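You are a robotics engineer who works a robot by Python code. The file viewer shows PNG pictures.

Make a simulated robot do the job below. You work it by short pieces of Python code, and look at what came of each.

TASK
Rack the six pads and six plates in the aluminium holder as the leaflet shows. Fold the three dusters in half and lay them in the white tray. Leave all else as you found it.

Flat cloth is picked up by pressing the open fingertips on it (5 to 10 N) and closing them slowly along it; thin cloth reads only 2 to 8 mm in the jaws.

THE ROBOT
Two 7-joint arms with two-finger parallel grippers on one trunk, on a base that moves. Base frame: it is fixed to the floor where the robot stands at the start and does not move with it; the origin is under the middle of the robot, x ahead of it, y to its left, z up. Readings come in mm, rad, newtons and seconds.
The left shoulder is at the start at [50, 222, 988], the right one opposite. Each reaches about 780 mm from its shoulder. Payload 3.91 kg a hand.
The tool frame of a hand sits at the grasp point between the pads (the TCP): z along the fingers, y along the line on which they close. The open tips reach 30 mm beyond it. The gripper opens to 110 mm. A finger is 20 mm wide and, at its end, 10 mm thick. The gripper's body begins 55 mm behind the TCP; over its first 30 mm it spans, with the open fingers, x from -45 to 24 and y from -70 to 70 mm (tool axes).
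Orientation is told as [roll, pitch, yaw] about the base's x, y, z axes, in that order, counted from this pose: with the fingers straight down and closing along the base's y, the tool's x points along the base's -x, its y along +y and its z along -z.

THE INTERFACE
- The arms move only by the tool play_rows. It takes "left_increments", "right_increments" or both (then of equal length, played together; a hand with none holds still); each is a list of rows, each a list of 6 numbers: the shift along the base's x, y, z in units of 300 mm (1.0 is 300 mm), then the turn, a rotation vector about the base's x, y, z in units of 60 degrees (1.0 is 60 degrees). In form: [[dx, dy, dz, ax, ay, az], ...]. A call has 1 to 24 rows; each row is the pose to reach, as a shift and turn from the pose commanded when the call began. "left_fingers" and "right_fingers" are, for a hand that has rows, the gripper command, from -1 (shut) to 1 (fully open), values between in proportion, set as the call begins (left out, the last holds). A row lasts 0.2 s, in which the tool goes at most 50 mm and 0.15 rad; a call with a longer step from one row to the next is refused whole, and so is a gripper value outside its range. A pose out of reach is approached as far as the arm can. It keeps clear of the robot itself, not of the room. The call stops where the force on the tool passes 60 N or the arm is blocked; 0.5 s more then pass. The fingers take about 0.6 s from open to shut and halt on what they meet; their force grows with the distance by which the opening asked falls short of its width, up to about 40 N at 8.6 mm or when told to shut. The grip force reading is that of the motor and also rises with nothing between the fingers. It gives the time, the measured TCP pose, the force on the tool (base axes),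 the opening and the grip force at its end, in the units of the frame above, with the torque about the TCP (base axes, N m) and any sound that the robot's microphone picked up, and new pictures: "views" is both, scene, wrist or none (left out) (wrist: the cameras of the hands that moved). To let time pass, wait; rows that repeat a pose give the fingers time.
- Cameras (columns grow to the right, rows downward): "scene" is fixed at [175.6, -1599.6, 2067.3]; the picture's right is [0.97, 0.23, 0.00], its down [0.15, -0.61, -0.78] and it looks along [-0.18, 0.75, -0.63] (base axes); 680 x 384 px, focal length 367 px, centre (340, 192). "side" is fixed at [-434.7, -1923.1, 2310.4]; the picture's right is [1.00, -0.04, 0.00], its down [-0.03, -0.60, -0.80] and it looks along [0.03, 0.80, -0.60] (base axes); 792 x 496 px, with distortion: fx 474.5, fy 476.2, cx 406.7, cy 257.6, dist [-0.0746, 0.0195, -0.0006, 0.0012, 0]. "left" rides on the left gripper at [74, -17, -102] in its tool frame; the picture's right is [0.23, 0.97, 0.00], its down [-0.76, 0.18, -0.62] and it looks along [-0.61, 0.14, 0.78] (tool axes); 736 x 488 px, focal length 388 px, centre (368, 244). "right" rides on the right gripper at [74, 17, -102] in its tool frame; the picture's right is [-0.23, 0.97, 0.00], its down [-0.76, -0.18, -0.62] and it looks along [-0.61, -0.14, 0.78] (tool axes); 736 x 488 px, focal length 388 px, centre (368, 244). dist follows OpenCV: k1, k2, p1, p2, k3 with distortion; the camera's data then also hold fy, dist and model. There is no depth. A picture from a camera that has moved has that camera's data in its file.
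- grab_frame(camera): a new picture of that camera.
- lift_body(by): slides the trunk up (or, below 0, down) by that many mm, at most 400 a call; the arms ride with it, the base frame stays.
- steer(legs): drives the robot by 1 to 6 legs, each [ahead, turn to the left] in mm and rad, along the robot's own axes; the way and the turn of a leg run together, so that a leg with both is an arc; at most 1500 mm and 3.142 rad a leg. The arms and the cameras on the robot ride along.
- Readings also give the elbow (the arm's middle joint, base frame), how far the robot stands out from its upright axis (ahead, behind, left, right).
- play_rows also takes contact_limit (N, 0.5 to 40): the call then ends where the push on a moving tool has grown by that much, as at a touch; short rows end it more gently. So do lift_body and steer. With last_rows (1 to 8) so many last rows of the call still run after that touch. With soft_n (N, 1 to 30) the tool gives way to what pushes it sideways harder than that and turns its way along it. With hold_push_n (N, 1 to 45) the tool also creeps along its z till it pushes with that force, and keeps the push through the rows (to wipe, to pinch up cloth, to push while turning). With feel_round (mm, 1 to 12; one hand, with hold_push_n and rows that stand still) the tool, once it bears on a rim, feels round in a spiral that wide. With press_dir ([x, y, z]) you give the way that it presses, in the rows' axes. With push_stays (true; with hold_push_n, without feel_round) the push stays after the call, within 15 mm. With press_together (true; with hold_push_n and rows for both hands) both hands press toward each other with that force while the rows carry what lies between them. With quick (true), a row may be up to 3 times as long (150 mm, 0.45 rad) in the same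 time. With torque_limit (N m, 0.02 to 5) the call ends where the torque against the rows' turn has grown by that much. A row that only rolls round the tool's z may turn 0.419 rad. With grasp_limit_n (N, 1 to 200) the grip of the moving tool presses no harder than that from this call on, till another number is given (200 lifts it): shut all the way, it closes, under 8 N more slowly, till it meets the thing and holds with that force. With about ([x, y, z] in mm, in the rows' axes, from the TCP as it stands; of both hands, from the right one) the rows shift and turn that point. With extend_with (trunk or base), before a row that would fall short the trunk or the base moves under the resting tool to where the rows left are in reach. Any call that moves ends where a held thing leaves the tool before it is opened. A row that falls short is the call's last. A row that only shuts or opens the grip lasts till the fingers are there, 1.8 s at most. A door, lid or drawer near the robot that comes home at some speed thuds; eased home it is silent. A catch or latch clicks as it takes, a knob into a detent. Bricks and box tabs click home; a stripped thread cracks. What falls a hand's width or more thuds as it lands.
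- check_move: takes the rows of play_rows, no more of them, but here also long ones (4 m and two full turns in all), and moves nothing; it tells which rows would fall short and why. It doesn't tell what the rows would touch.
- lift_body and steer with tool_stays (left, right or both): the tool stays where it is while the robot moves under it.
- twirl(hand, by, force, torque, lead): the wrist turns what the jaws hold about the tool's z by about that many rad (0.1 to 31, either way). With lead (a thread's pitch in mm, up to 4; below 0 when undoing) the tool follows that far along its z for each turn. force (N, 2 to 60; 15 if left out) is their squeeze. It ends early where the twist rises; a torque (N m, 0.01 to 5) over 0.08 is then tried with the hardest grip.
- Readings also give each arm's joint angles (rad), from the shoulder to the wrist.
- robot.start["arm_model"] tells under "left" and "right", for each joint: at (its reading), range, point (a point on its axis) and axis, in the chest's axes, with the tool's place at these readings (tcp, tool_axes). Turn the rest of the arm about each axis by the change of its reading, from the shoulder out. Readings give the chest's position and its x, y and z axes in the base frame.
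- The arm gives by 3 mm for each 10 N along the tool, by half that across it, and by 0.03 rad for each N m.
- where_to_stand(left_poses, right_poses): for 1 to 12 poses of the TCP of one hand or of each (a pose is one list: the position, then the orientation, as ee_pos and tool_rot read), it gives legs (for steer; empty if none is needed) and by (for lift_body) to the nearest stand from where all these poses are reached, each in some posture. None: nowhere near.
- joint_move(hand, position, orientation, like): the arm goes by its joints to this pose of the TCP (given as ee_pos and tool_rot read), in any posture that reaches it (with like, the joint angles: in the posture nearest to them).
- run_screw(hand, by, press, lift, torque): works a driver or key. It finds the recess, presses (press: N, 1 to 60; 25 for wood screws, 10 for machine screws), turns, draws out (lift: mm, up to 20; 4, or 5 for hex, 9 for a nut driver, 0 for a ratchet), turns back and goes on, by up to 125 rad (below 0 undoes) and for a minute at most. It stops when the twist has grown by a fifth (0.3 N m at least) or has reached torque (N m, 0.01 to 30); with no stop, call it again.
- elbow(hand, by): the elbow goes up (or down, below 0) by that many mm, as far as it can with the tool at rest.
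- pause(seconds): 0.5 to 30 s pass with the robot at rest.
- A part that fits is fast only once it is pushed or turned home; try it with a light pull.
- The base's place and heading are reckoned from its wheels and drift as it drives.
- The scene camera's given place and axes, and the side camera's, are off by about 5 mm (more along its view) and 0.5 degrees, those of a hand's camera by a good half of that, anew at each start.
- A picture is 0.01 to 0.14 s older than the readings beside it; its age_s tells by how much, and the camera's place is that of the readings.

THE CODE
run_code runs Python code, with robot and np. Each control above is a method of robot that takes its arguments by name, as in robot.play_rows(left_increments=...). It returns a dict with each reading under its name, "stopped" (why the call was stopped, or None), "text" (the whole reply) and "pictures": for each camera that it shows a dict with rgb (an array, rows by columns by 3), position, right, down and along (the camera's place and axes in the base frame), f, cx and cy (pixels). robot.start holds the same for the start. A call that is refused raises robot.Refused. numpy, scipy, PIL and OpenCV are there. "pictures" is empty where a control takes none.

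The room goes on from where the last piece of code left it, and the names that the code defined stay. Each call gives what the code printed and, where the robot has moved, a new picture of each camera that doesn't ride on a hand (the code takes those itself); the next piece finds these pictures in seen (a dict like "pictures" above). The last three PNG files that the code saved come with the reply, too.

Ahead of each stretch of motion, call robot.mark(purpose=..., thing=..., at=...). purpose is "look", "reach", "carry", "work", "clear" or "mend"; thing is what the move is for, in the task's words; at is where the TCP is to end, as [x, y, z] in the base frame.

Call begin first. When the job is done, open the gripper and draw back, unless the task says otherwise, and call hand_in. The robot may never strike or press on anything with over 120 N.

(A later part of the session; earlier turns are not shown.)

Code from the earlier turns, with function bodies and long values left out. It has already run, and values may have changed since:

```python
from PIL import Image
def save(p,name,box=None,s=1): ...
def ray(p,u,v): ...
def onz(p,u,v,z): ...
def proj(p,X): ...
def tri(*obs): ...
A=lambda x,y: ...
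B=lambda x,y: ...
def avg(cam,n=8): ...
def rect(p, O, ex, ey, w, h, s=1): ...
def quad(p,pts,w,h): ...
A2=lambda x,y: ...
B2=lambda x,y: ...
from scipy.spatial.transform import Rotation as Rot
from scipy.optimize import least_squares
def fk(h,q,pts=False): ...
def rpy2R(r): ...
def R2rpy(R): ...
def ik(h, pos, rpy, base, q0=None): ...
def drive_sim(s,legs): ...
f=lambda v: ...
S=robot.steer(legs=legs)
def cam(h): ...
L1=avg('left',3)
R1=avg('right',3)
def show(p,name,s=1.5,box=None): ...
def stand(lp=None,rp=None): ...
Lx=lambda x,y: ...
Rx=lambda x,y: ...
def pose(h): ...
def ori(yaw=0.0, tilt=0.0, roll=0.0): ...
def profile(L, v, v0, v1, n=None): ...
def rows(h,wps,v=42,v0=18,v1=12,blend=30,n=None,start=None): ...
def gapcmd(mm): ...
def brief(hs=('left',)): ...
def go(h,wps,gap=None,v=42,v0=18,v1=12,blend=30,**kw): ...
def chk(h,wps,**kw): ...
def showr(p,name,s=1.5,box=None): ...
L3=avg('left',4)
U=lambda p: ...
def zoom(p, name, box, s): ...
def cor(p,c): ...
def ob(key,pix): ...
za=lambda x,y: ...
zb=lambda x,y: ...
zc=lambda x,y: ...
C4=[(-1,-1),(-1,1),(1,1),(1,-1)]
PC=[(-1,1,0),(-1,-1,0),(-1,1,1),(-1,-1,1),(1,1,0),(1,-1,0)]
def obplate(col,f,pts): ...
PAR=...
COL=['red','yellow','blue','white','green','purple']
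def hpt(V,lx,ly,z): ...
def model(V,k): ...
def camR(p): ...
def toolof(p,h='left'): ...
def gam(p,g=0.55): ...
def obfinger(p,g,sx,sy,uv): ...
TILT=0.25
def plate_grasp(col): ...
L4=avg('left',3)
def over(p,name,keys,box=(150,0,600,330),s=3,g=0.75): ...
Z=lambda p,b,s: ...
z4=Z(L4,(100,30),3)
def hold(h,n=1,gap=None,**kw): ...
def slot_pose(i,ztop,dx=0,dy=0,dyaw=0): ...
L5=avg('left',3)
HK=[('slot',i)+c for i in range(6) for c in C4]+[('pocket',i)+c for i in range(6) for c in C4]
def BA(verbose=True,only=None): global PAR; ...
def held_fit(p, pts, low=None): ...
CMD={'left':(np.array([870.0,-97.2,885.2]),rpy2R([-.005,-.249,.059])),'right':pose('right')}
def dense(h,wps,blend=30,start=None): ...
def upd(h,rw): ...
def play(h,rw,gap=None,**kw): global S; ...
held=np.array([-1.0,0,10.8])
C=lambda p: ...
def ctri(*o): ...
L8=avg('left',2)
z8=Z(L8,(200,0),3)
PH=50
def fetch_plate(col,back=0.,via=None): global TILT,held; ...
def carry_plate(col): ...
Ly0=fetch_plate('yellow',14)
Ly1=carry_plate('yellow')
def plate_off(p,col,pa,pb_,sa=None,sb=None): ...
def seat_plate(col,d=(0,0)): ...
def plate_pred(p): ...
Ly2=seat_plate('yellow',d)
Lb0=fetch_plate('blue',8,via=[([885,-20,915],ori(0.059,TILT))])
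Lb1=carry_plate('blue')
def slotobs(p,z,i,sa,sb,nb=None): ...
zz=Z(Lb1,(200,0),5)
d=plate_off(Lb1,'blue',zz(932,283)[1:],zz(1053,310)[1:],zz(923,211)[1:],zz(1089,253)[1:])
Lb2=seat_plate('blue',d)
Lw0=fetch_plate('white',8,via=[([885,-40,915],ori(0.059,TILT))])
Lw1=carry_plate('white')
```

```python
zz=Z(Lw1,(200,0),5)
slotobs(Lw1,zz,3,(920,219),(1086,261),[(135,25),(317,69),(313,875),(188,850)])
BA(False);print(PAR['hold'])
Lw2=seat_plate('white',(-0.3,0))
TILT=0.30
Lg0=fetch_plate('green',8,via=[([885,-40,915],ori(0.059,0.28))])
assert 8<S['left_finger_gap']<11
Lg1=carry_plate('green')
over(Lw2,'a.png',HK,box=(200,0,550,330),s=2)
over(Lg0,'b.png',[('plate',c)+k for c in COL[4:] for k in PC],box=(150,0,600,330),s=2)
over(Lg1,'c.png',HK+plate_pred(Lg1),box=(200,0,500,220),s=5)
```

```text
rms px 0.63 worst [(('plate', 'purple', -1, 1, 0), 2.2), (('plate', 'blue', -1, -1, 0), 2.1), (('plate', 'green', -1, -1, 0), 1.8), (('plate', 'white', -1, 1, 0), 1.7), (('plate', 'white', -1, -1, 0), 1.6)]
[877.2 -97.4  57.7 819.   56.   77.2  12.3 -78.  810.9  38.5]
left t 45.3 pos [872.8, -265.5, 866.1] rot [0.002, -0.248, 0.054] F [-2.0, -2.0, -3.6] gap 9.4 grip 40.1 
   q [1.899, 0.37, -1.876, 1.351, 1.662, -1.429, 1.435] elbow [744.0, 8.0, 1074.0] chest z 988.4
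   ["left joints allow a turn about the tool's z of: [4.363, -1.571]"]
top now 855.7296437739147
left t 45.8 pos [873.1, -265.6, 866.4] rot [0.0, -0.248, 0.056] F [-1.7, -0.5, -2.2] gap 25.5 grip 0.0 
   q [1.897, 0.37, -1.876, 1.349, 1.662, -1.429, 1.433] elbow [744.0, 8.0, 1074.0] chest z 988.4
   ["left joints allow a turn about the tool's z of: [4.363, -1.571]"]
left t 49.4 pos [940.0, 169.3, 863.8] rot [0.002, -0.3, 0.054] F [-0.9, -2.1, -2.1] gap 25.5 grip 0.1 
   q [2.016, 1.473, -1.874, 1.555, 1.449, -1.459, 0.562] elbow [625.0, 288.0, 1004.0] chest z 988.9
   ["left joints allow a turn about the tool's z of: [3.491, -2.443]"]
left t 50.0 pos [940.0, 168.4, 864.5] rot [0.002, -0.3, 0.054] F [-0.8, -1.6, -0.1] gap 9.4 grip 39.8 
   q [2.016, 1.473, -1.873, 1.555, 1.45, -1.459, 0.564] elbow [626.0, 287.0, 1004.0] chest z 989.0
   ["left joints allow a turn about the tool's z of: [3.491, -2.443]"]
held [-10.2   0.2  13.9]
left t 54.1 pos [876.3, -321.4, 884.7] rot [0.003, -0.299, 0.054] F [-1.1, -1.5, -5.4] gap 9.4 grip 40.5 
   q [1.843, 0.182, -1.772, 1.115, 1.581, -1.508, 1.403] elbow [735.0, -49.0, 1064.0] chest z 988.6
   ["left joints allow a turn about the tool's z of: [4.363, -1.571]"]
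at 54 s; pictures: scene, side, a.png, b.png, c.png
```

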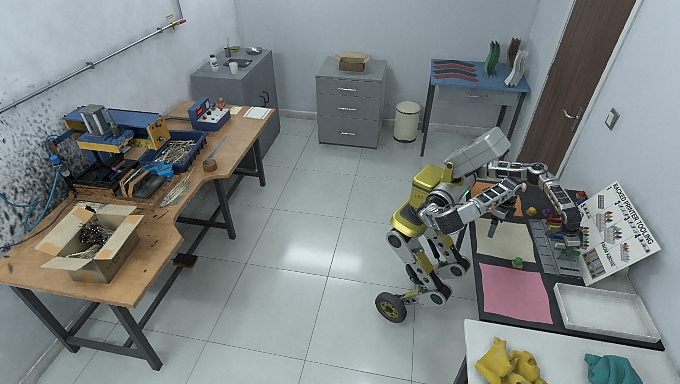

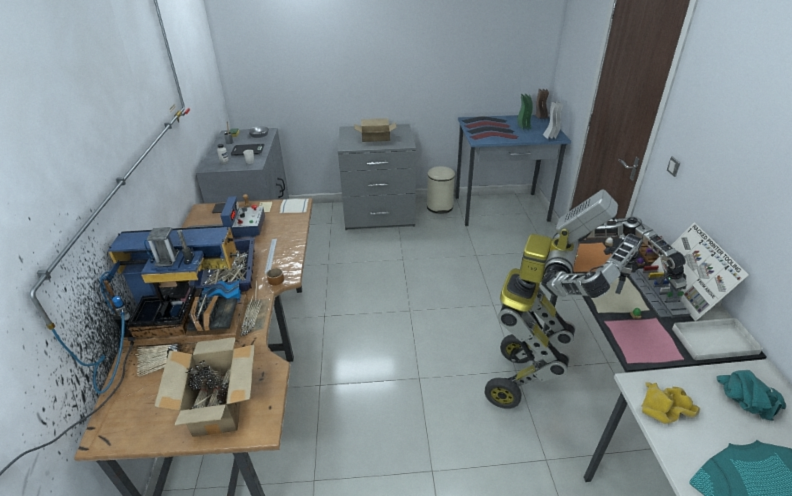

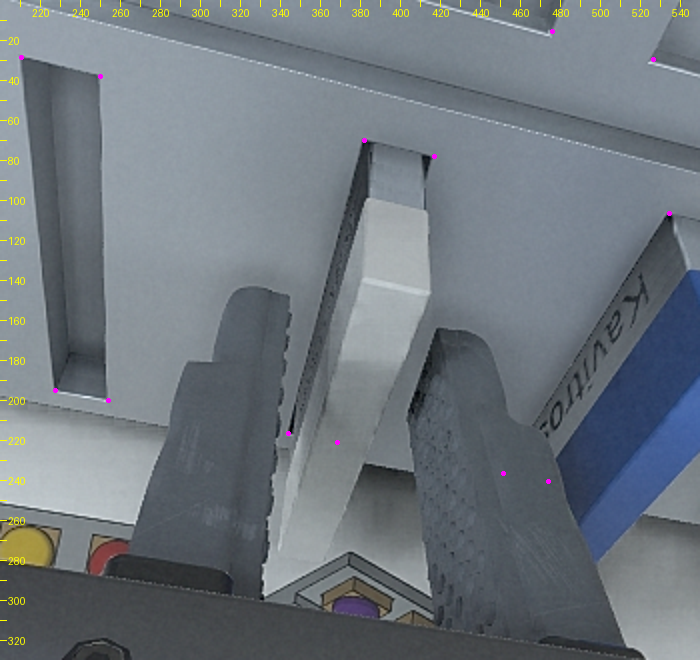

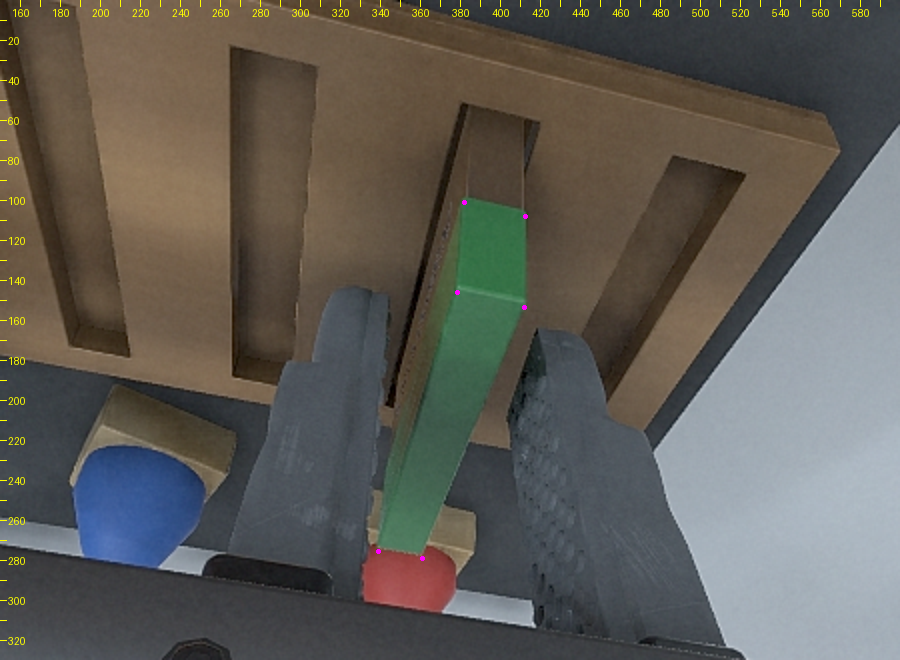

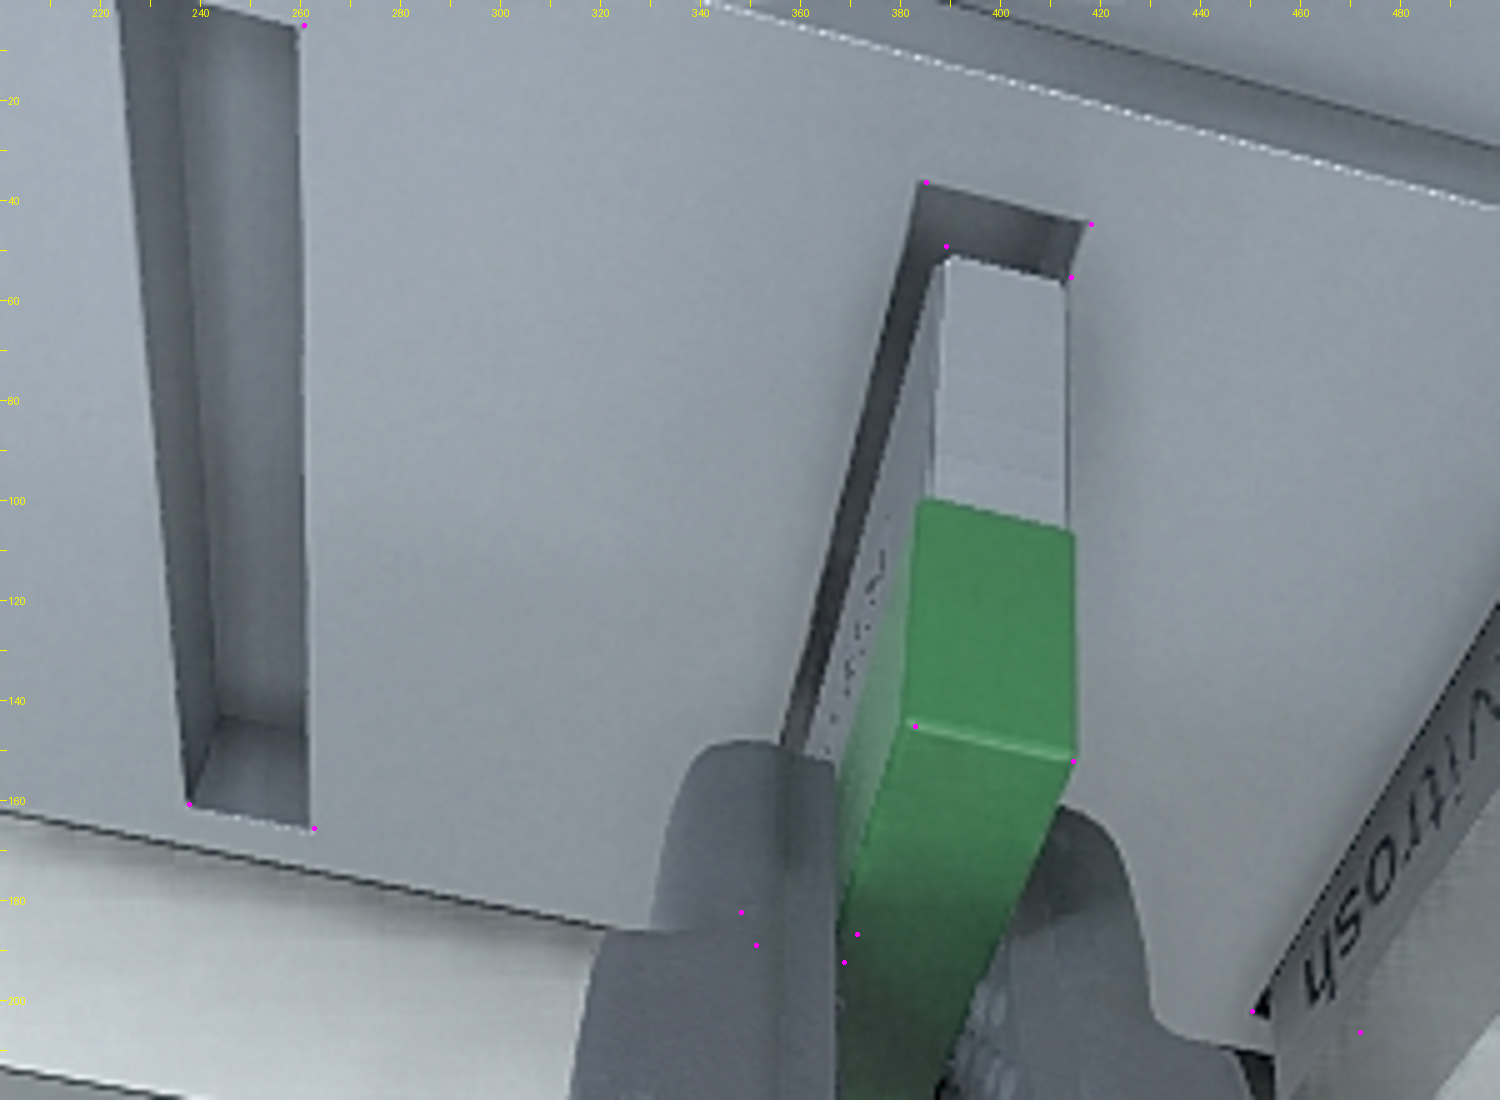

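```python
zz=Z(Lg1,(200,0),5)
slotobs(Lg1,zz,4,(919,179),(1088,222),[None,(299,26),(311,831),(187,806)])
d=plate_off(Lg1,'green',zz(944,254)[1:],zz(1067,284)[1:],zz(919,179)[1:],zz(1088,222)[1:])
BA(False);print(PAR['hold'])
Lg2=seat_plate('green',(-0.3,d[1]))
TILT=0.35
Lp0=fetch_plate('purple',10,via=[([885,-60,915],ori(0.059,0.33))])
assert 8<S['left_finger_gap']<11
Lp1=carry_plate('purple')
over(Lg2,'a.png',HK,box=(200,0,550,330),s=2)
over(Lp0,'b.png',[('plate',c)+k for c in COL[5:] for k in PC],box=(150,0,700,330),s=2)
over(Lp1,'c.png',HK+plate_pred(Lp1),box=(200,0,500,220),s=5)
```

```text
plate [ 853.3 -322.6  824.4] slot [ 851.5 -323.4  819. ] shift [-0.5 -0.9]
rms px 0.63 worst [(('plate', 'purple', -1, 1, 0), 2.2), (('plate', 'blue', -1, -1, 0), 2.1), (('plate', 'green', -1, -1, 0), 1.8), (('plate', 'white', -1, 1, 0), 1.7), (('plate', 'white', -1, -1, 0), 1.6)]
[877.3 -97.4  57.7 818.9  56.   77.3  12.3 -78.1 810.7  38.5]
left t 55.4 pos [876.0, -322.8, 865.7] rot [0.003, -0.299, 0.054] F [-2.2, -1.9, -3.2] gap 9.4 grip 39.9 
   q [1.81, 0.183, -1.78, 1.127, 1.559, -1.482, 1.421] elbow [737.0, -50.0, 1055.0] chest z 988.6
   ["left joints allow a turn about the tool's z of: [4.363, -1.571]"]
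top now 855.4422529136449
left t 56.0 pos [876.2, -322.7, 866.0] rot [0.003, -0.299, 0.054] F [-1.8, -1.4, -1.2] gap 25.5 grip 0.0 
   q [1.81, 0.183, -1.78, 1.127, 1.557, -1.482, 1.421] elbow [737.0, -50.0, 1055.0] chest z 988.7
   ["left joints allow a turn about the tool's z of: [4.363, -1.571]"]
left t 59.3 pos [943.0, 55.9, 864.3] rot [0.002, -0.346, 0.053] F [0.9, -1.6, -2.9] gap 25.5 grip 0.0 
   q [1.936, 1.269, -1.847, 1.674, 1.415, -1.414, 0.89] elbow [669.0, 250.0, 1023.0] chest z 989.7
   ["left joints allow a turn about the tool's z of: [3.84, -2.094]"]
left t 59.8 pos [943.0, 55.6, 864.2] rot [0.002, -0.346, 0.053] F [0.6, -1.5, -3.0] gap 9.4 grip 39.6 
   q [1.936, 1.271, -1.847, 1.674, 1.415, -1.414, 0.89] elbow [669.0, 250.0, 1023.0] chest z 989.7
   ["left joints allow a turn about the tool's z of: [3.84, -2.094]"]
held [-12.8  -0.4  15.2]
left t 63.7 pos [876.0, -377.8, 884.0] rot [0.002, -0.346, 0.053] F [-1.3, -1.2, -5.2] gap 9.4 grip 40.2 
   q [1.801, -0.044, -1.765, 0.82, 1.541, -1.501, 1.339] elbow [710.1, -111.0, 1054.0] chest z 989.6
   ["left joints allow a turn about the tool's z of: [4.189, -1.571]"]
at 64 s; pictures: scene, side, a.png, b.png, c.png
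```

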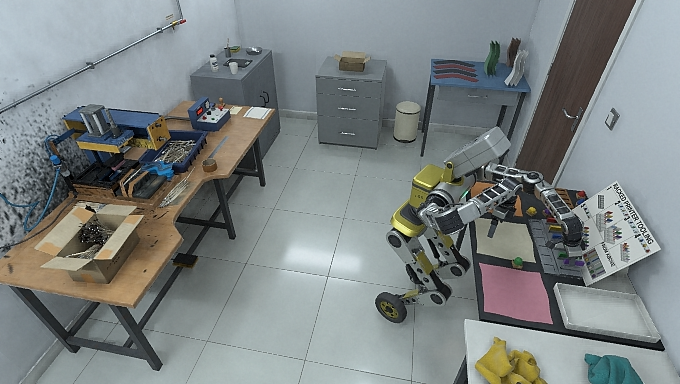

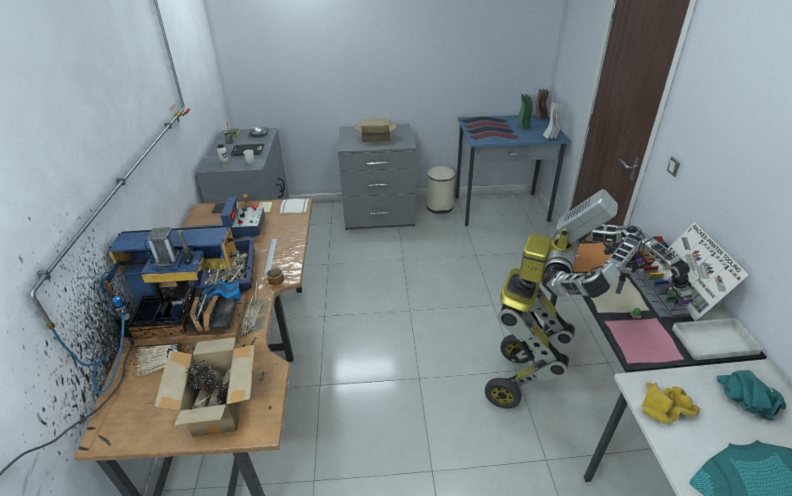

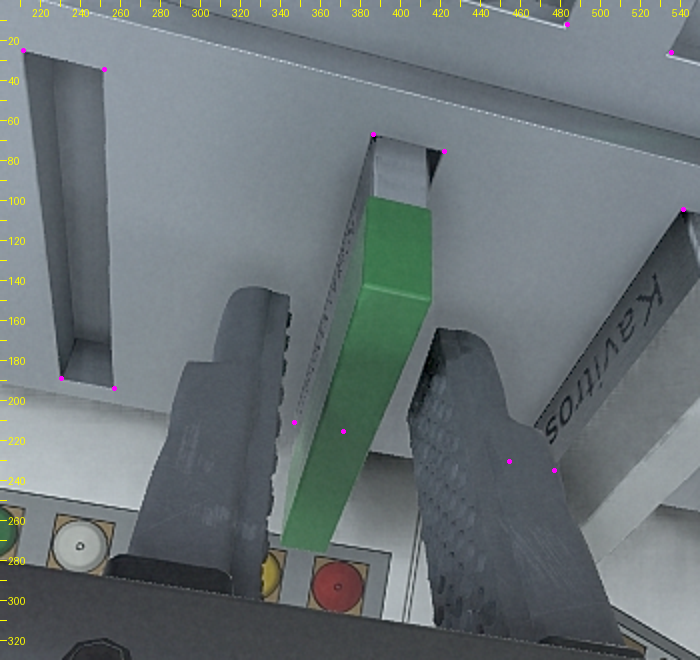

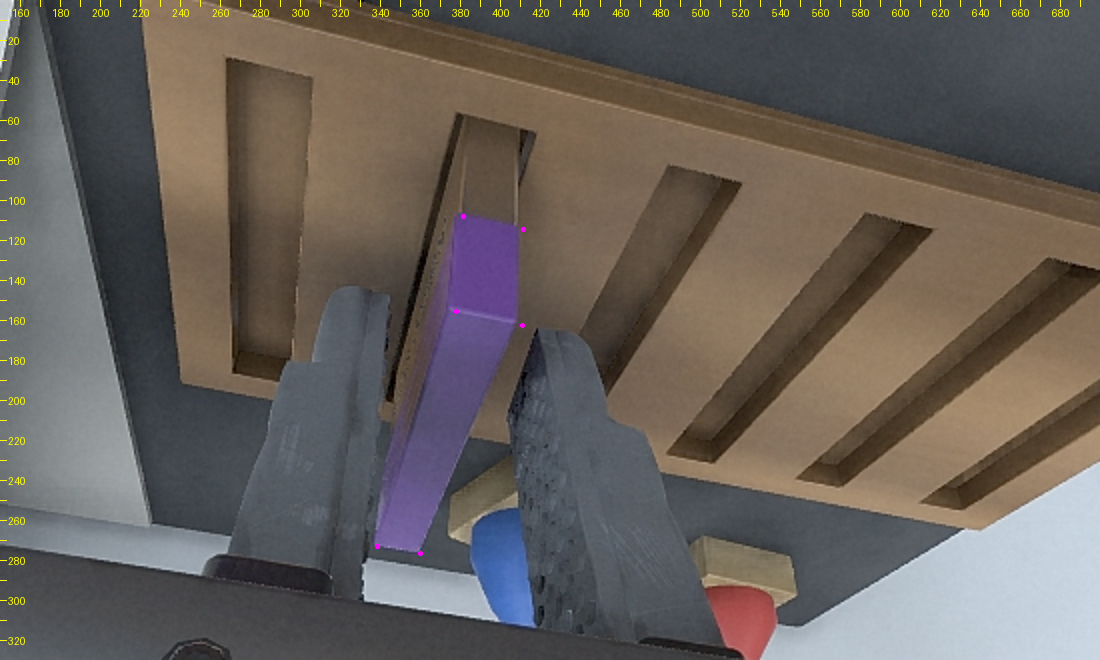

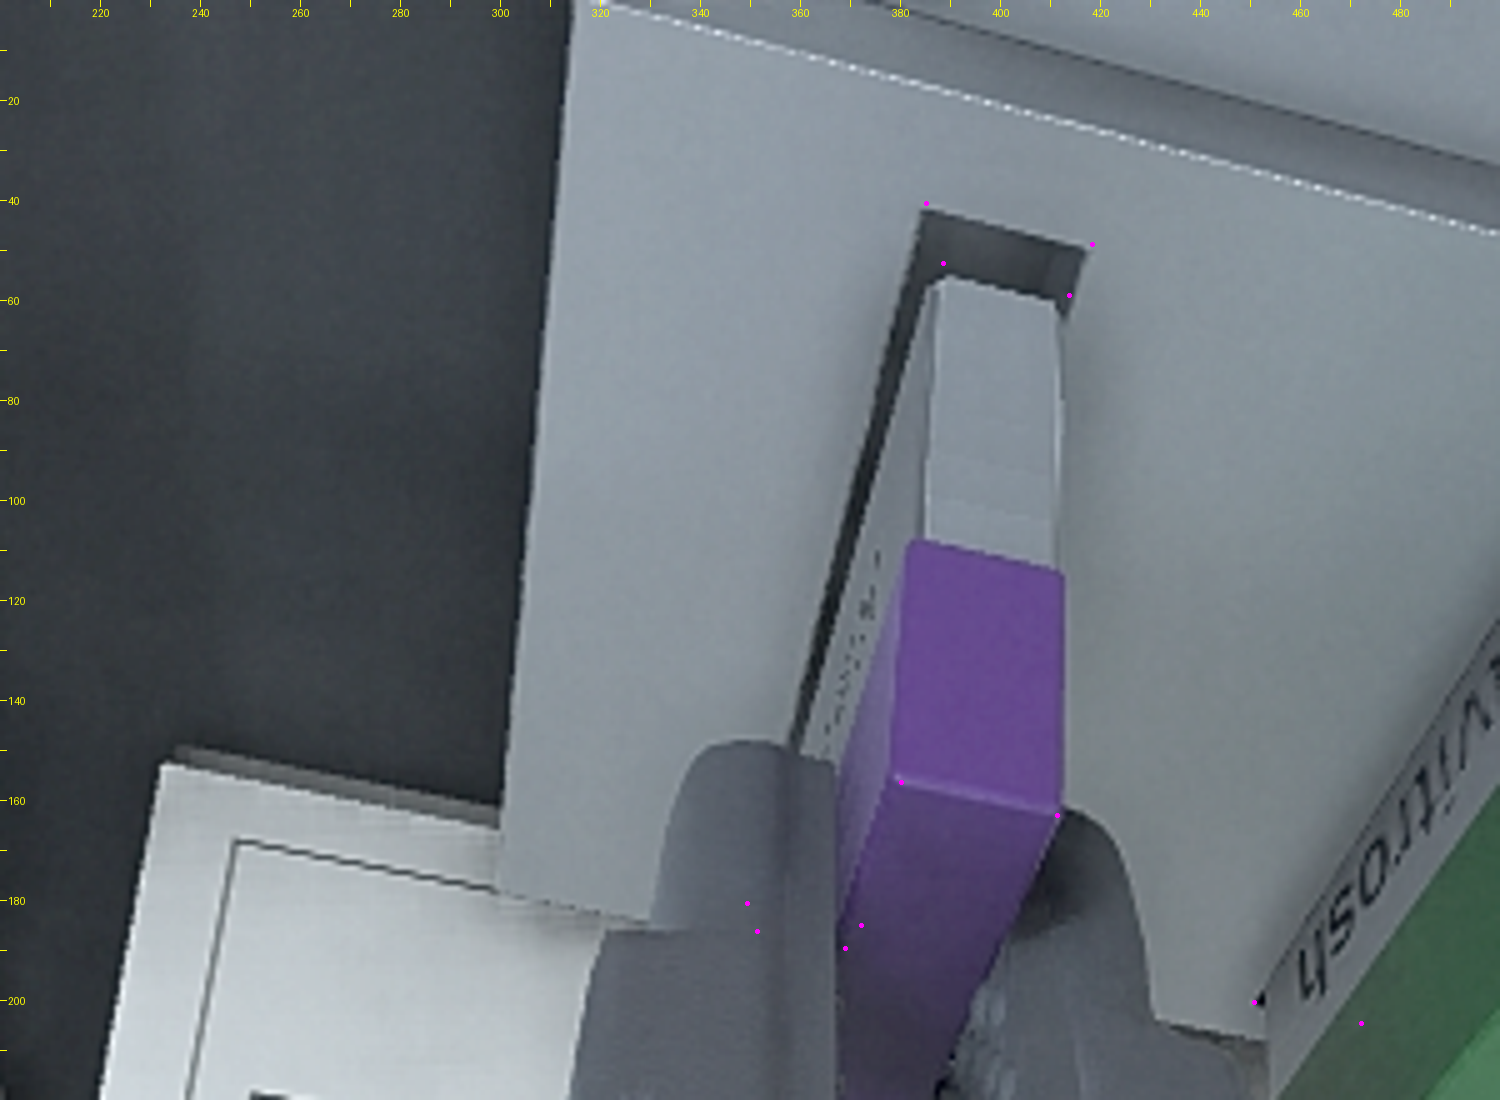

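```python
zz=Z(Lp1,(200,0),5)
slotobs(Lp1,zz,5,(921,209),(1087,251))
Lp2=seat_plate('purple',(0,0))
over(Lp2,'a.png',HK,box=(100,0,736,330),s=2)
def tile(items,name):
    ims=[]
    for p,box,s in items:
        zoom(gam(p,0.7),'tmp_.bmp',box,s);ims.append(Image.open('tmp_.bmp').copy())
    W=sum(i.width for i in ims);H=max(i.height for i in ims);o=Image.new('RGB',(W,H));x=0
    for i in ims:o.paste(i,(x,0));x+=i.width
    o.save(name)
tile([(Lg0,(175,185,275,290),5),(Lp0,(480,255,580,340),5),(L1,(470,100,570,190),5)],'b.png')
tile([(L5,(500,65,620,175),5),(R1,(430,140,510,220),5),(L3,(300,170,400,260),5)],'c.png')
```

```text
left t 65.0 pos [875.9, -378.2, 865.9] rot [0.002, -0.346, 0.053] F [-0.2, -1.1, -5.4] gap 9.4 grip 39.7 
   q [1.77, -0.038, -1.772, 0.838, 1.52, -1.477, 1.358] elbow [712.0, -111.0, 1045.0] chest z 989.6
   ["left joints allow a turn about the tool's z of: [4.363, -1.571]"]
top now 855.9550410497874
left t 65.6 pos [876.1, -378.2, 866.3] rot [0.002, -0.346, 0.053] F [-0.3, -2.2, -2.3] gap 25.5 grip 0.1 
   q [1.77, -0.038, -1.772, 0.836, 1.52, -1.477, 1.356] elbow [712.0, -111.0, 1045.0] chest z 989.7
   ["left joints allow a turn about the tool's z of: [4.363, -1.571]"]
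at 66 s; pictures: scene, side, a.png, b.png, c.png
```

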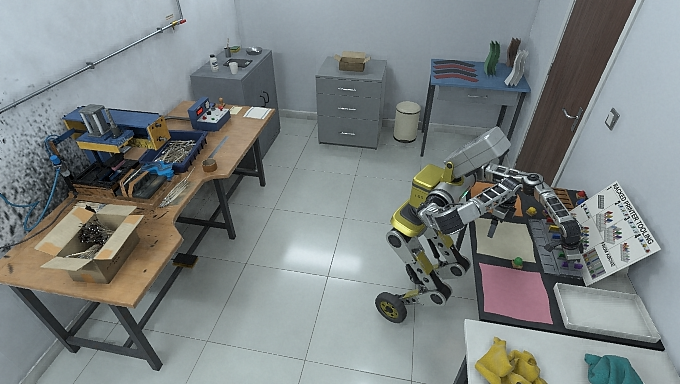

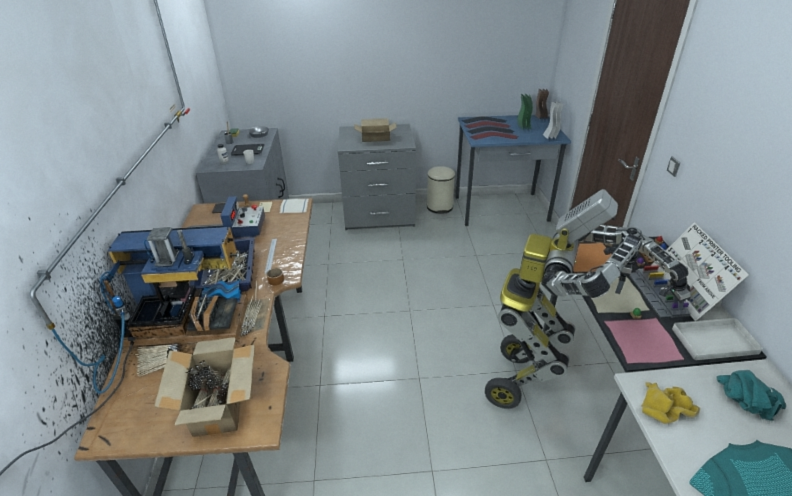

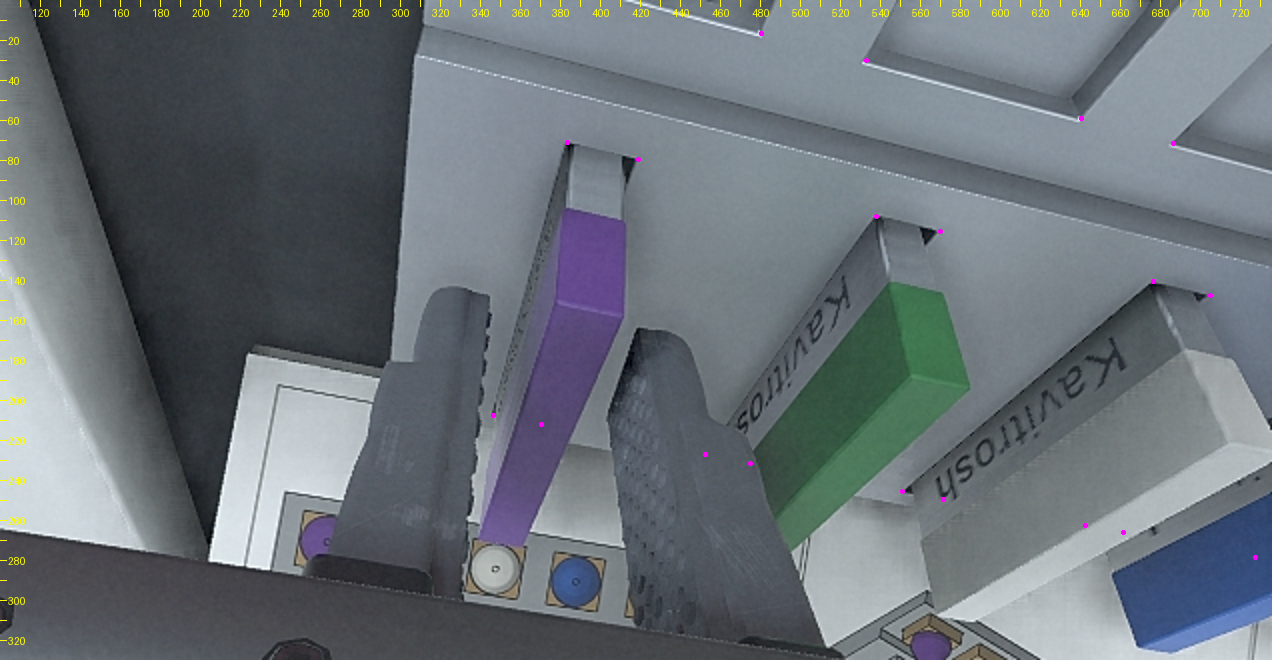

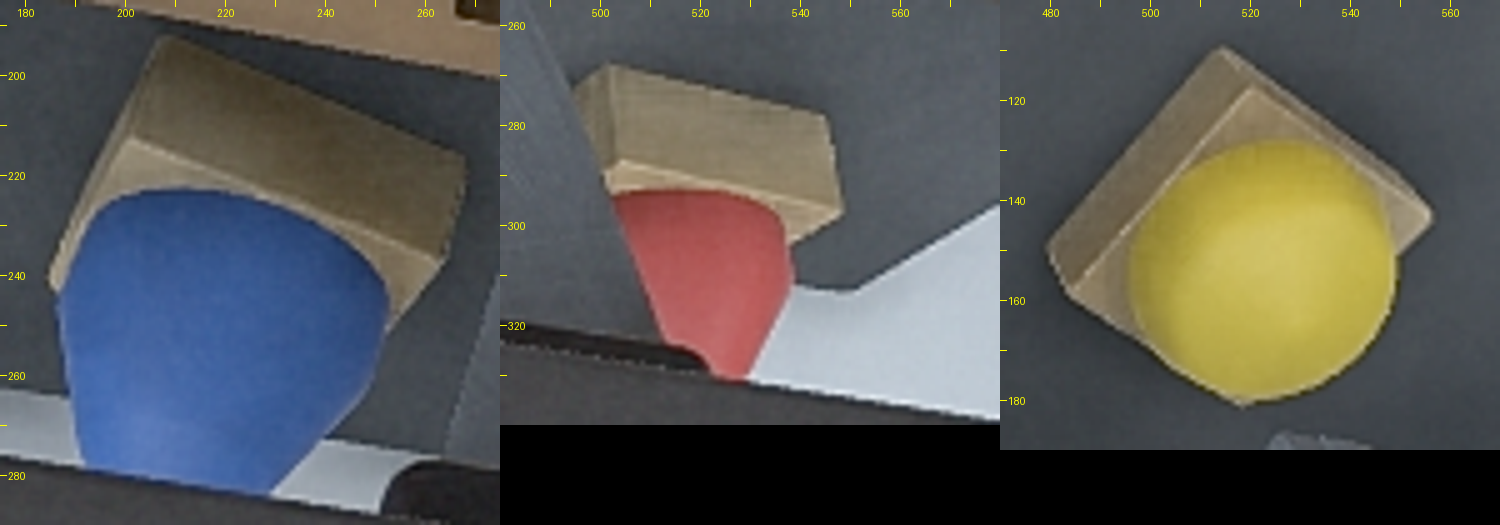

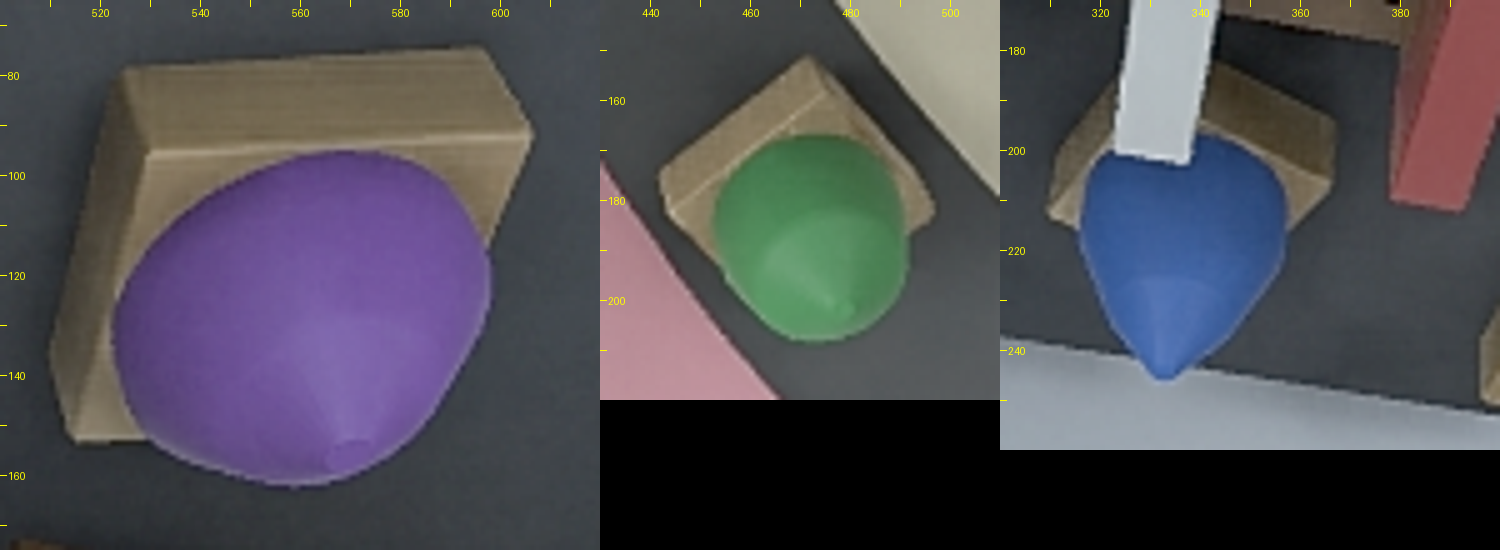

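```python
# pad corner key: (sx,sy,top?)
PADOBS={
'blue':[((-1,-1,0),Z(Lg0,(175,185),5)(165,33)),((-1,-1,1),Z(Lg0,(175,185),5)(129,138)),((-1,1,0),Z(Lg0,(175,185),5)(467,157)),((-1,1,1),Z(Lg0,(175,185),5)(446,264)),((1,-1,1),Z(Lg0,(175,185),5)(48,287)),
        ((-1,1,0),Z(L3,(300,170),5)(335,119)),((-1,1,1),Z(L3,(300,170),5)(333,187)),((1,-1,1),Z(L3,(300,170),5)(47,216))],
'red':[((-1,-1,0),Z(Lp0,(480,255),5)(111,63)),((-1,-1,1),Z(Lp0,(480,255),5)(120,160)),((-1,1,0),Z(Lp0,(480,255),5)(327,115)),((-1,1,1),Z(Lp0,(480,255),5)(345,213)),
       ((-1,-1,0),Z(L3,(220,100),4)(762,461)),((-1,1,0),Z(L3,(220,100),4)(905,484)),((-1,-1,1),Z(L3,(220,100),4)(762,510)),((-1,1,1),Z(L3,(220,100),4)(910,543)),((1,-1,1),Z(L3,(220,100),4)(705,598))],
'yellow':[((-1,-1,0),Z(L1,(470,100),5)(222,43)),((-1,-1,1),Z(L1,(470,100),5)(251,88)),((-1,1,1),Z(L1,(470,100),5)(436,216)),((1,-1,0),Z(L1,(470,100),5)(46,250)),((1,-1,1),Z(L1,(470,100),5)(69,295))],
'purple':[((-1,-1,0),Z(L5,(500,65),5)(124,68)),((-1,-1,1),Z(L5,(500,65),5)(147,154)),((-1,1,0),Z(L5,(500,65),5)(484,45)),((-1,1,1),Z(L5,(500,65),5)(536,133)),((1,-1,1),Z(L5,(500,65),5)(74,443)),((1,-1,0),Z(L5,(500,65),5)(50,366))]}
PAD={'blue':np.array([1046,107,-.3]),'red':np.array([1066,188,0.]),'yellow':np.array([790,-15,-.7]),'purple':np.array([860,-10,.4])}
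PG=np.array([35,801,816.])
def padpt(q,G,k): return np.array([q[0],q[1],G[2] if k[2] else G[1]])+Rot.from_euler('z',q[2]).as_matrix()@[k[0]*G[0]/2,k[1]*G[0]/2,0]
cs=list(PADOBS)
def f(x):
    return np.concatenate([proj(C(o[0]),padpt(x[3+3*i:6+3*i],x[:3],k))[0]-o[1:] for i,c in enumerate(cs) for k,o in PADOBS[c]])
s=least_squares(f,np.concatenate([PG]+[PAD[c] for c in cs]));PG=s.x[:3]
for i,c in enumerate(cs): PAD[c]=s.x[3+3*i:6+3*i];print(c,np.round(PAD[c],3).tolist())
print(PG,np.abs(s.fun).max())
zg=Z(R1,(430,140),5)
print('green',[onz(R1,*zg(*a)[1:],PG[2]) for a in ((227,93),(67,213),(337,212))])
X=model(PAR,('pocket',4,1,1));zp=Z(Lp2,(100,0),2)
for d in (4,5,6,7,8): print(d,(proj(C(Lp2),X-[0,0,d])[0]-[100,0])*2)
print('wall at table',onz(C(L3),220+965/4,100+652/4,PG[1]),onz(C(L3),220+200/4,100+530/4,PG[1]))
base=(322,-141.3,-0.434,988)
for tl in (0.3,0.4,0.5):
    for z in (832,890):
        R=ori(0,tl);q,e=ik('left',np.array([1066,188,z-22])-R[:,2]*24,[0,-tl,0.0],base,q0=[2.056,1.492,-1.897,1.443,1.484,-1.508,0.428]);print(tl,z,np.round(q,2).tolist(),round(e,1),fk('left',q,True)[2][3]+[0,0,988])
```

```text
blue [1045.026, 105.957, -0.327]
red [1066.668, 188.111, -0.038]
yellow [790.571, -15.928, -0.759]
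purple [869.12, -4.664, 0.368]
[ 35.2 800.2 815.1] 2.345114557161594
green [array([ 666.3, -377.2,  815.1]), array([ 669.8, -412.6,  815.1]), array([ 700.8, -372.5,  815.1])]
4 [1074.3  104.5]
5 [1072.6  101. ]
6 [1070.8   97.5]
7 [1069.1   94.1]
8 [1067.4   90.7]
wall at table [1103.   246.   800.2] [1114.1   50.6  800.2]
0.3 832 [1.75, 1.05, -1.82, 0.72, 1.68, -1.27, 0.1] 0.0 [ 214.4  470.  1011.9]
0.3 890 [1.86, 1.0, -1.81, 0.64, 1.64, -1.4, 0.06] 0.0 [ 220.6  462.6 1034.1]
0.4 832 [1.79, 1.15, -1.87, 0.92, 1.62, -1.15, 0.2] 0.0 [ 186.8  486.3 1011.8]
0.4 890 [1.9, 1.12, -1.84, 0.87, 1.59, -1.29, 0.17] 0.0 [ 190.4  482.  1030.7]
0.5 832 [1.81, 1.24, -1.9, 1.07, 1.55, -1.04, 0.29] 0.0 [ 164.   497.  1009.6]
0.5 890 [1.93, 1.21, -1.87, 1.04, 1.53, -1.19, 0.26] 0.0 [ 166.1  494.5 1025.3]
at 66 s; pictures: none, as the robot has not moved
```

```python
def intool(p,u,v,x=10,h='left'):
    t,R=toolof(p,h);o,d=ray(C(p) if h=='left' else p,u,v);o=R.T@(o-t);d=R.T@d
    return o+d*(x-o[0])/d[0]
for nm,a in {'+ step outer':(1118,556),'+ step inner':(1066,535),'+ tip outer':(1032,425),'+ upper outer':(1240,872),'- step outer':(579,451),'- step inner':(614,452),'- tip outer':(640,355),'- upper outer':(490,738)}.items():
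    print(nm,intool(L4,*z4(*a)[1:],10),intool(L4,*z4(*a)[1:],0),intool(L4,*z4(*a)[1:],-10))
def dome(p,q,pts):
    out=[]
    for u,v in pts:
        o,d=ray(C(p),u,v);w=q[:2]-o[:2];s=w@d[:2]/(d[:2]@d[:2]);X=o+s*d;out.append((round(float(np.linalg.norm(X[:2]-q[:2])),1),round(float(X[2]-PG[2]),1)))
    return out
zb5=Z(L3,(300,170),5);print('blue',dome(L3,PAD['blue'],[zb5(*a)[1:] for a in ((80,225),(95,290),(125,345),(165,380),(288,215),(270,275),(225,335))]))
zr=Z(L3,(220,100),4);print('red',dome(L3,PAD['red'],[zr(*a)[1:] for a in ((730,580),(745,622),(775,660),(808,690),(881,585),(860,630))]))
```

```text
+ step outer [10.  28.   1.1] [ 0. 36. 18.] [-10.   43.9  34.9]
+ step inner [10.  22.7  3.3] [ 0.  29.8 20.5] [-10.   36.8  37.8]
+ tip outer [10.  22.9 27.4] [ 0.  30.  48.8] [-10.   37.1  70.1]
+ upper outer [ 10.   28.3 -40.9] [  0.   36.3 -31.1] [-10.   44.3 -21.4]
- step outer [ 10.  -27.7   0.9] [  0.  -29.2  17.7] [-10.  -30.6  34.6]
- step inner [ 10.  -24.5   2. ] [  0.  -25.4  19. ] [-10.  -26.3  36. ]
- tip outer [ 10.  -24.3  24.1] [  0.  -25.2  44.9] [-10.  -26.1  65.7]
- upper outer [ 10.  -27.8 -39.5] [  0.  -29.3 -29.5] [-10.  -30.8 -19.5]
blue [(16.3, 10.3), (12.2, 23.0), (6.1, 32.7), (0.8, 38.3), (17.3, 1.7), (15.3, 15.0), (9.2, 28.1)]
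red [(16.9, 2.0), (13.5, 13.7), (7.0, 23.9), (0.1, 31.9), (17.0, 4.9), (11.7, 16.8)]
at 66 s; pictures: none, as the robot has not moved
```

```python
HY=PAR['hold'][2]/1000
def pad_grasp(col,tilt,yaw=None):
    q=PAD[col];R=ori(q[2] if yaw is None else yaw,tilt)
    depth=8.8-10*np.sin(tilt)
    return np.array([q[0],q[1],PG[2]-depth])-R[:,2]*29.8,R
def close_pad(col,tilt):
    global heldp,PT
    p=cam('left');hold('left',1,gap=0);pg,Rg=pose('left');q=PAD[col];PT=tilt
    heldp=Rg.T@(np.array([q[0],q[1],PG[1]])-pg);print('pad bottom in tool',heldp);heldp[1]=0
    assert 31<S['left_finger_gap']<37.5
    return p
def pocket_pose(i,zb):
    R=ori(HY,PT);return hpt(PAR,PAR['hold'][7],-i*PAR['hold'][4],zb)-R@heldp,R
def carry_pad(col,lift=65,via=None,bl=None):
    i=COL.index(col);t,R=pocket_pose(i,PAR['hold'][8]+5);p0,Rp=CMD['left']
    robot.mark(purpose='carry',thing='the %s pad'%col,at=(t-[0,0,10]).tolist())
    wp=[(p0+[0,0,lift],Rp)]+(via or [])+[(np.r_[t[:2],p0[2]+lift],R),(t,R)]
    go('left',wp,blend=bl or 22,v0=12,v1=6);assert not S['stopped']
    return avg('left',2)
def pad_pred(p):
    t,R=toolof(p);Rp=R@ori(0,PT).T
    return [t+R@heldp+Rp@[sx*PG[0]/2,sy*PG[0]/2,dz] for sx in (-1,1) for sy in (-1,1) for dz in (0,15)]
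def pad_model(col): return [padpt(PAD[col],PG,(a,b,c)) for a in (-1,1) for b in (-1,1) for c in (0,1)]
g,R=pad_grasp('red',0.3);p0,Rp=CMD['left']
wp=[(p0+[0,0,42],Rp),([885,-50,915],ori(0.04,0.33)),(g+[-8,0,62],R),(g,R)]
chk('left',wp,v0=12,v1=8,blend=[20,60,25])
robot.mark(purpose='reach',thing='the red pad',at=g.tolist())
go('left',wp[:],gap=None,v0=12,v1=8,blend=[20,60,25]) if 0 else None
go('left',wp,gap=52,v0=12,v1=8,blend=[20,60,25])
Pr0=avg('left',2)
over(Pr0,'a.png',pad_model('red'),box=(220,40,540,300),s=4)
```

```text
20 rows: every row is in reach
left t 70.1 pos [1057.6, 188.4, 837.6] rot [-0.002, -0.298, -0.045] F [-1.0, -1.6, -0.7] gap 52.4 grip 0.2 
   q [1.731, 1.049, -1.768, 0.71, 1.656, -1.295, 0.042] elbow [713.0, 196.0, 1011.0] chest z 988.3
   ["left joints allow a turn about the tool's z of: [2.967, -2.967]"]
at 70 s; pictures: scene, side, a.png
```

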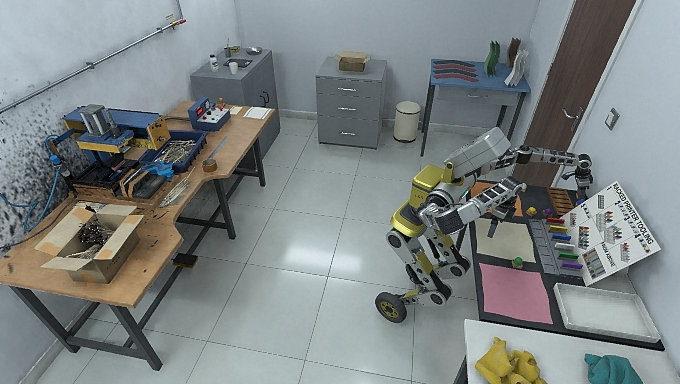

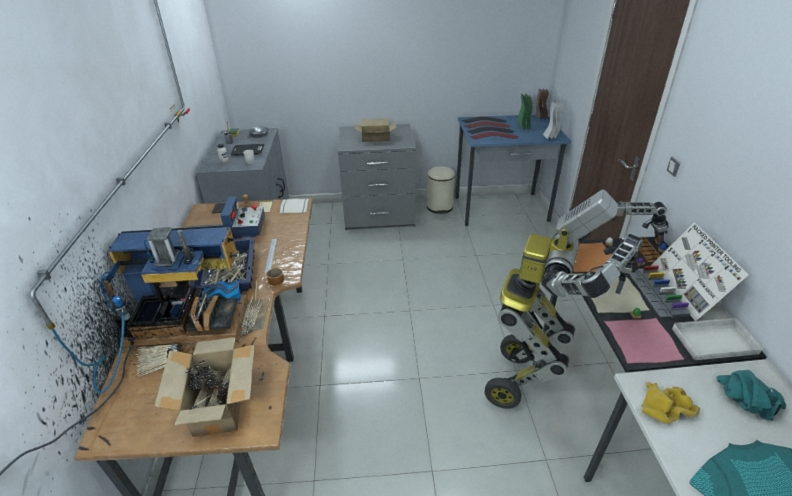

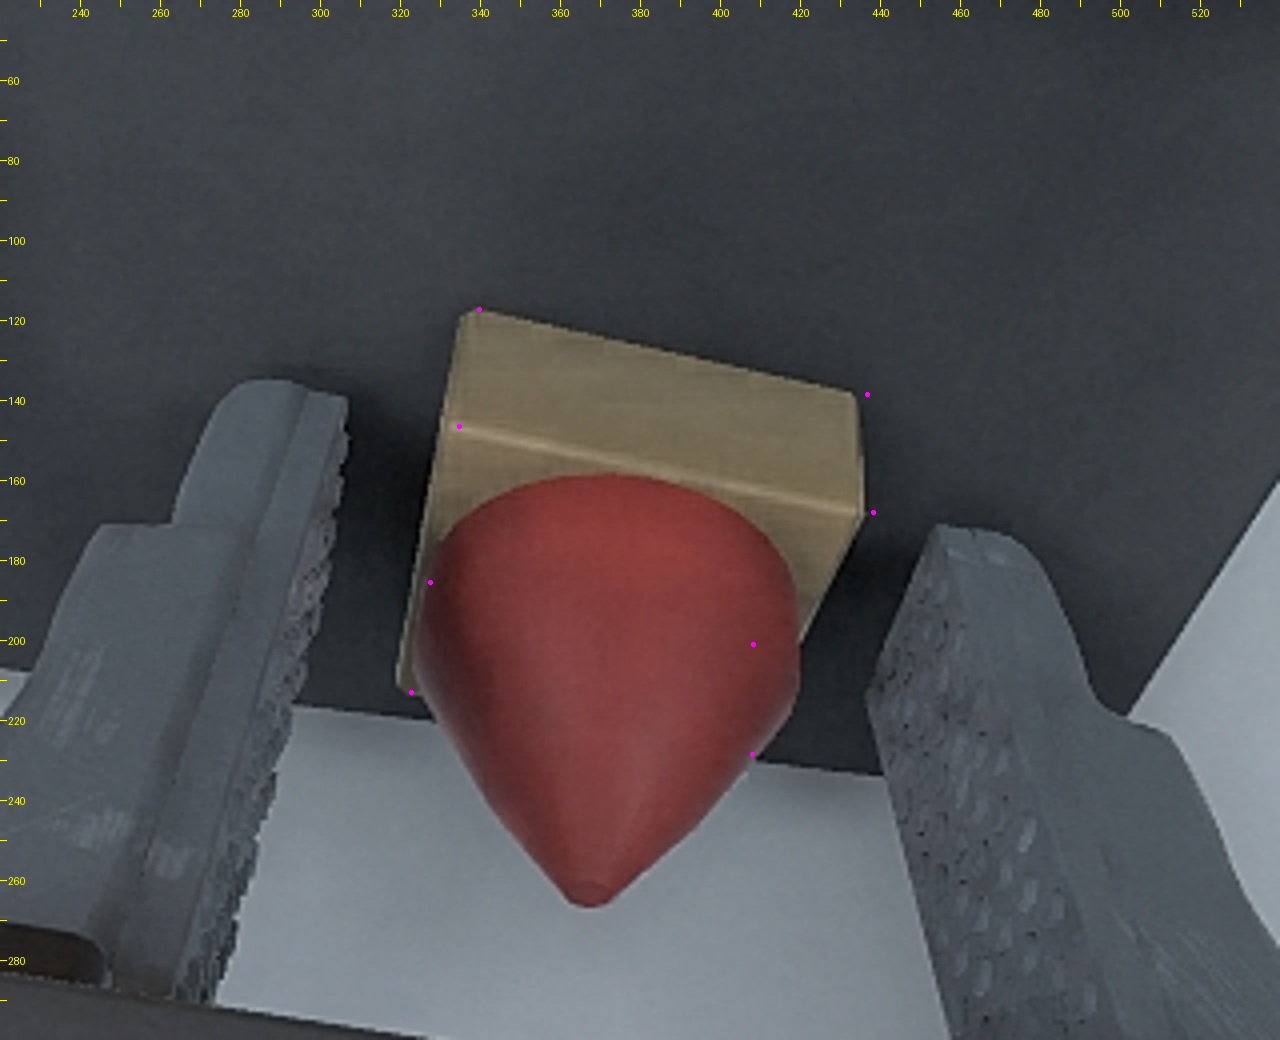

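```python
close_pad('red',0.3)
Pr1=carry_pad('red',65)
over(Pr1,'a.png',HK+pad_pred(Pr1),box=(220,40,540,300),s=4)
showr(Pr1,'b.png',2,(0,0,736,340))
```

```text
left t 71.1 pos [1057.7, 188.6, 837.4] rot [-0.002, -0.3, -0.045] F [-2.2, -1.5, -1.9] gap 33.1 grip 39.7 
   q [1.73, 1.049, -1.768, 0.709, 1.656, -1.293, 0.042] elbow [713.0, 196.0, 1011.0] chest z 988.3
   ["left joints allow a turn about the tool's z of: [2.967, -2.967]"]
pad bottom in tool [ 2.4 -0.  38.2]
left t 74.4 pos [789.8, -101.9, 852.0] rot [-0.002, -0.3, 0.051] F [-1.3, -3.6, -2.2] gap 33.1 grip 39.7 
   q [1.97, 0.977, -1.864, 2.157, 1.477, -1.504, 1.644] elbow [714.0, 183.0, 1054.0] chest z 988.2
   ["left joints allow a turn about the tool's z of: [4.538, -1.222]"]
at 74 s; pictures: scene, side, a.png, b.png
```

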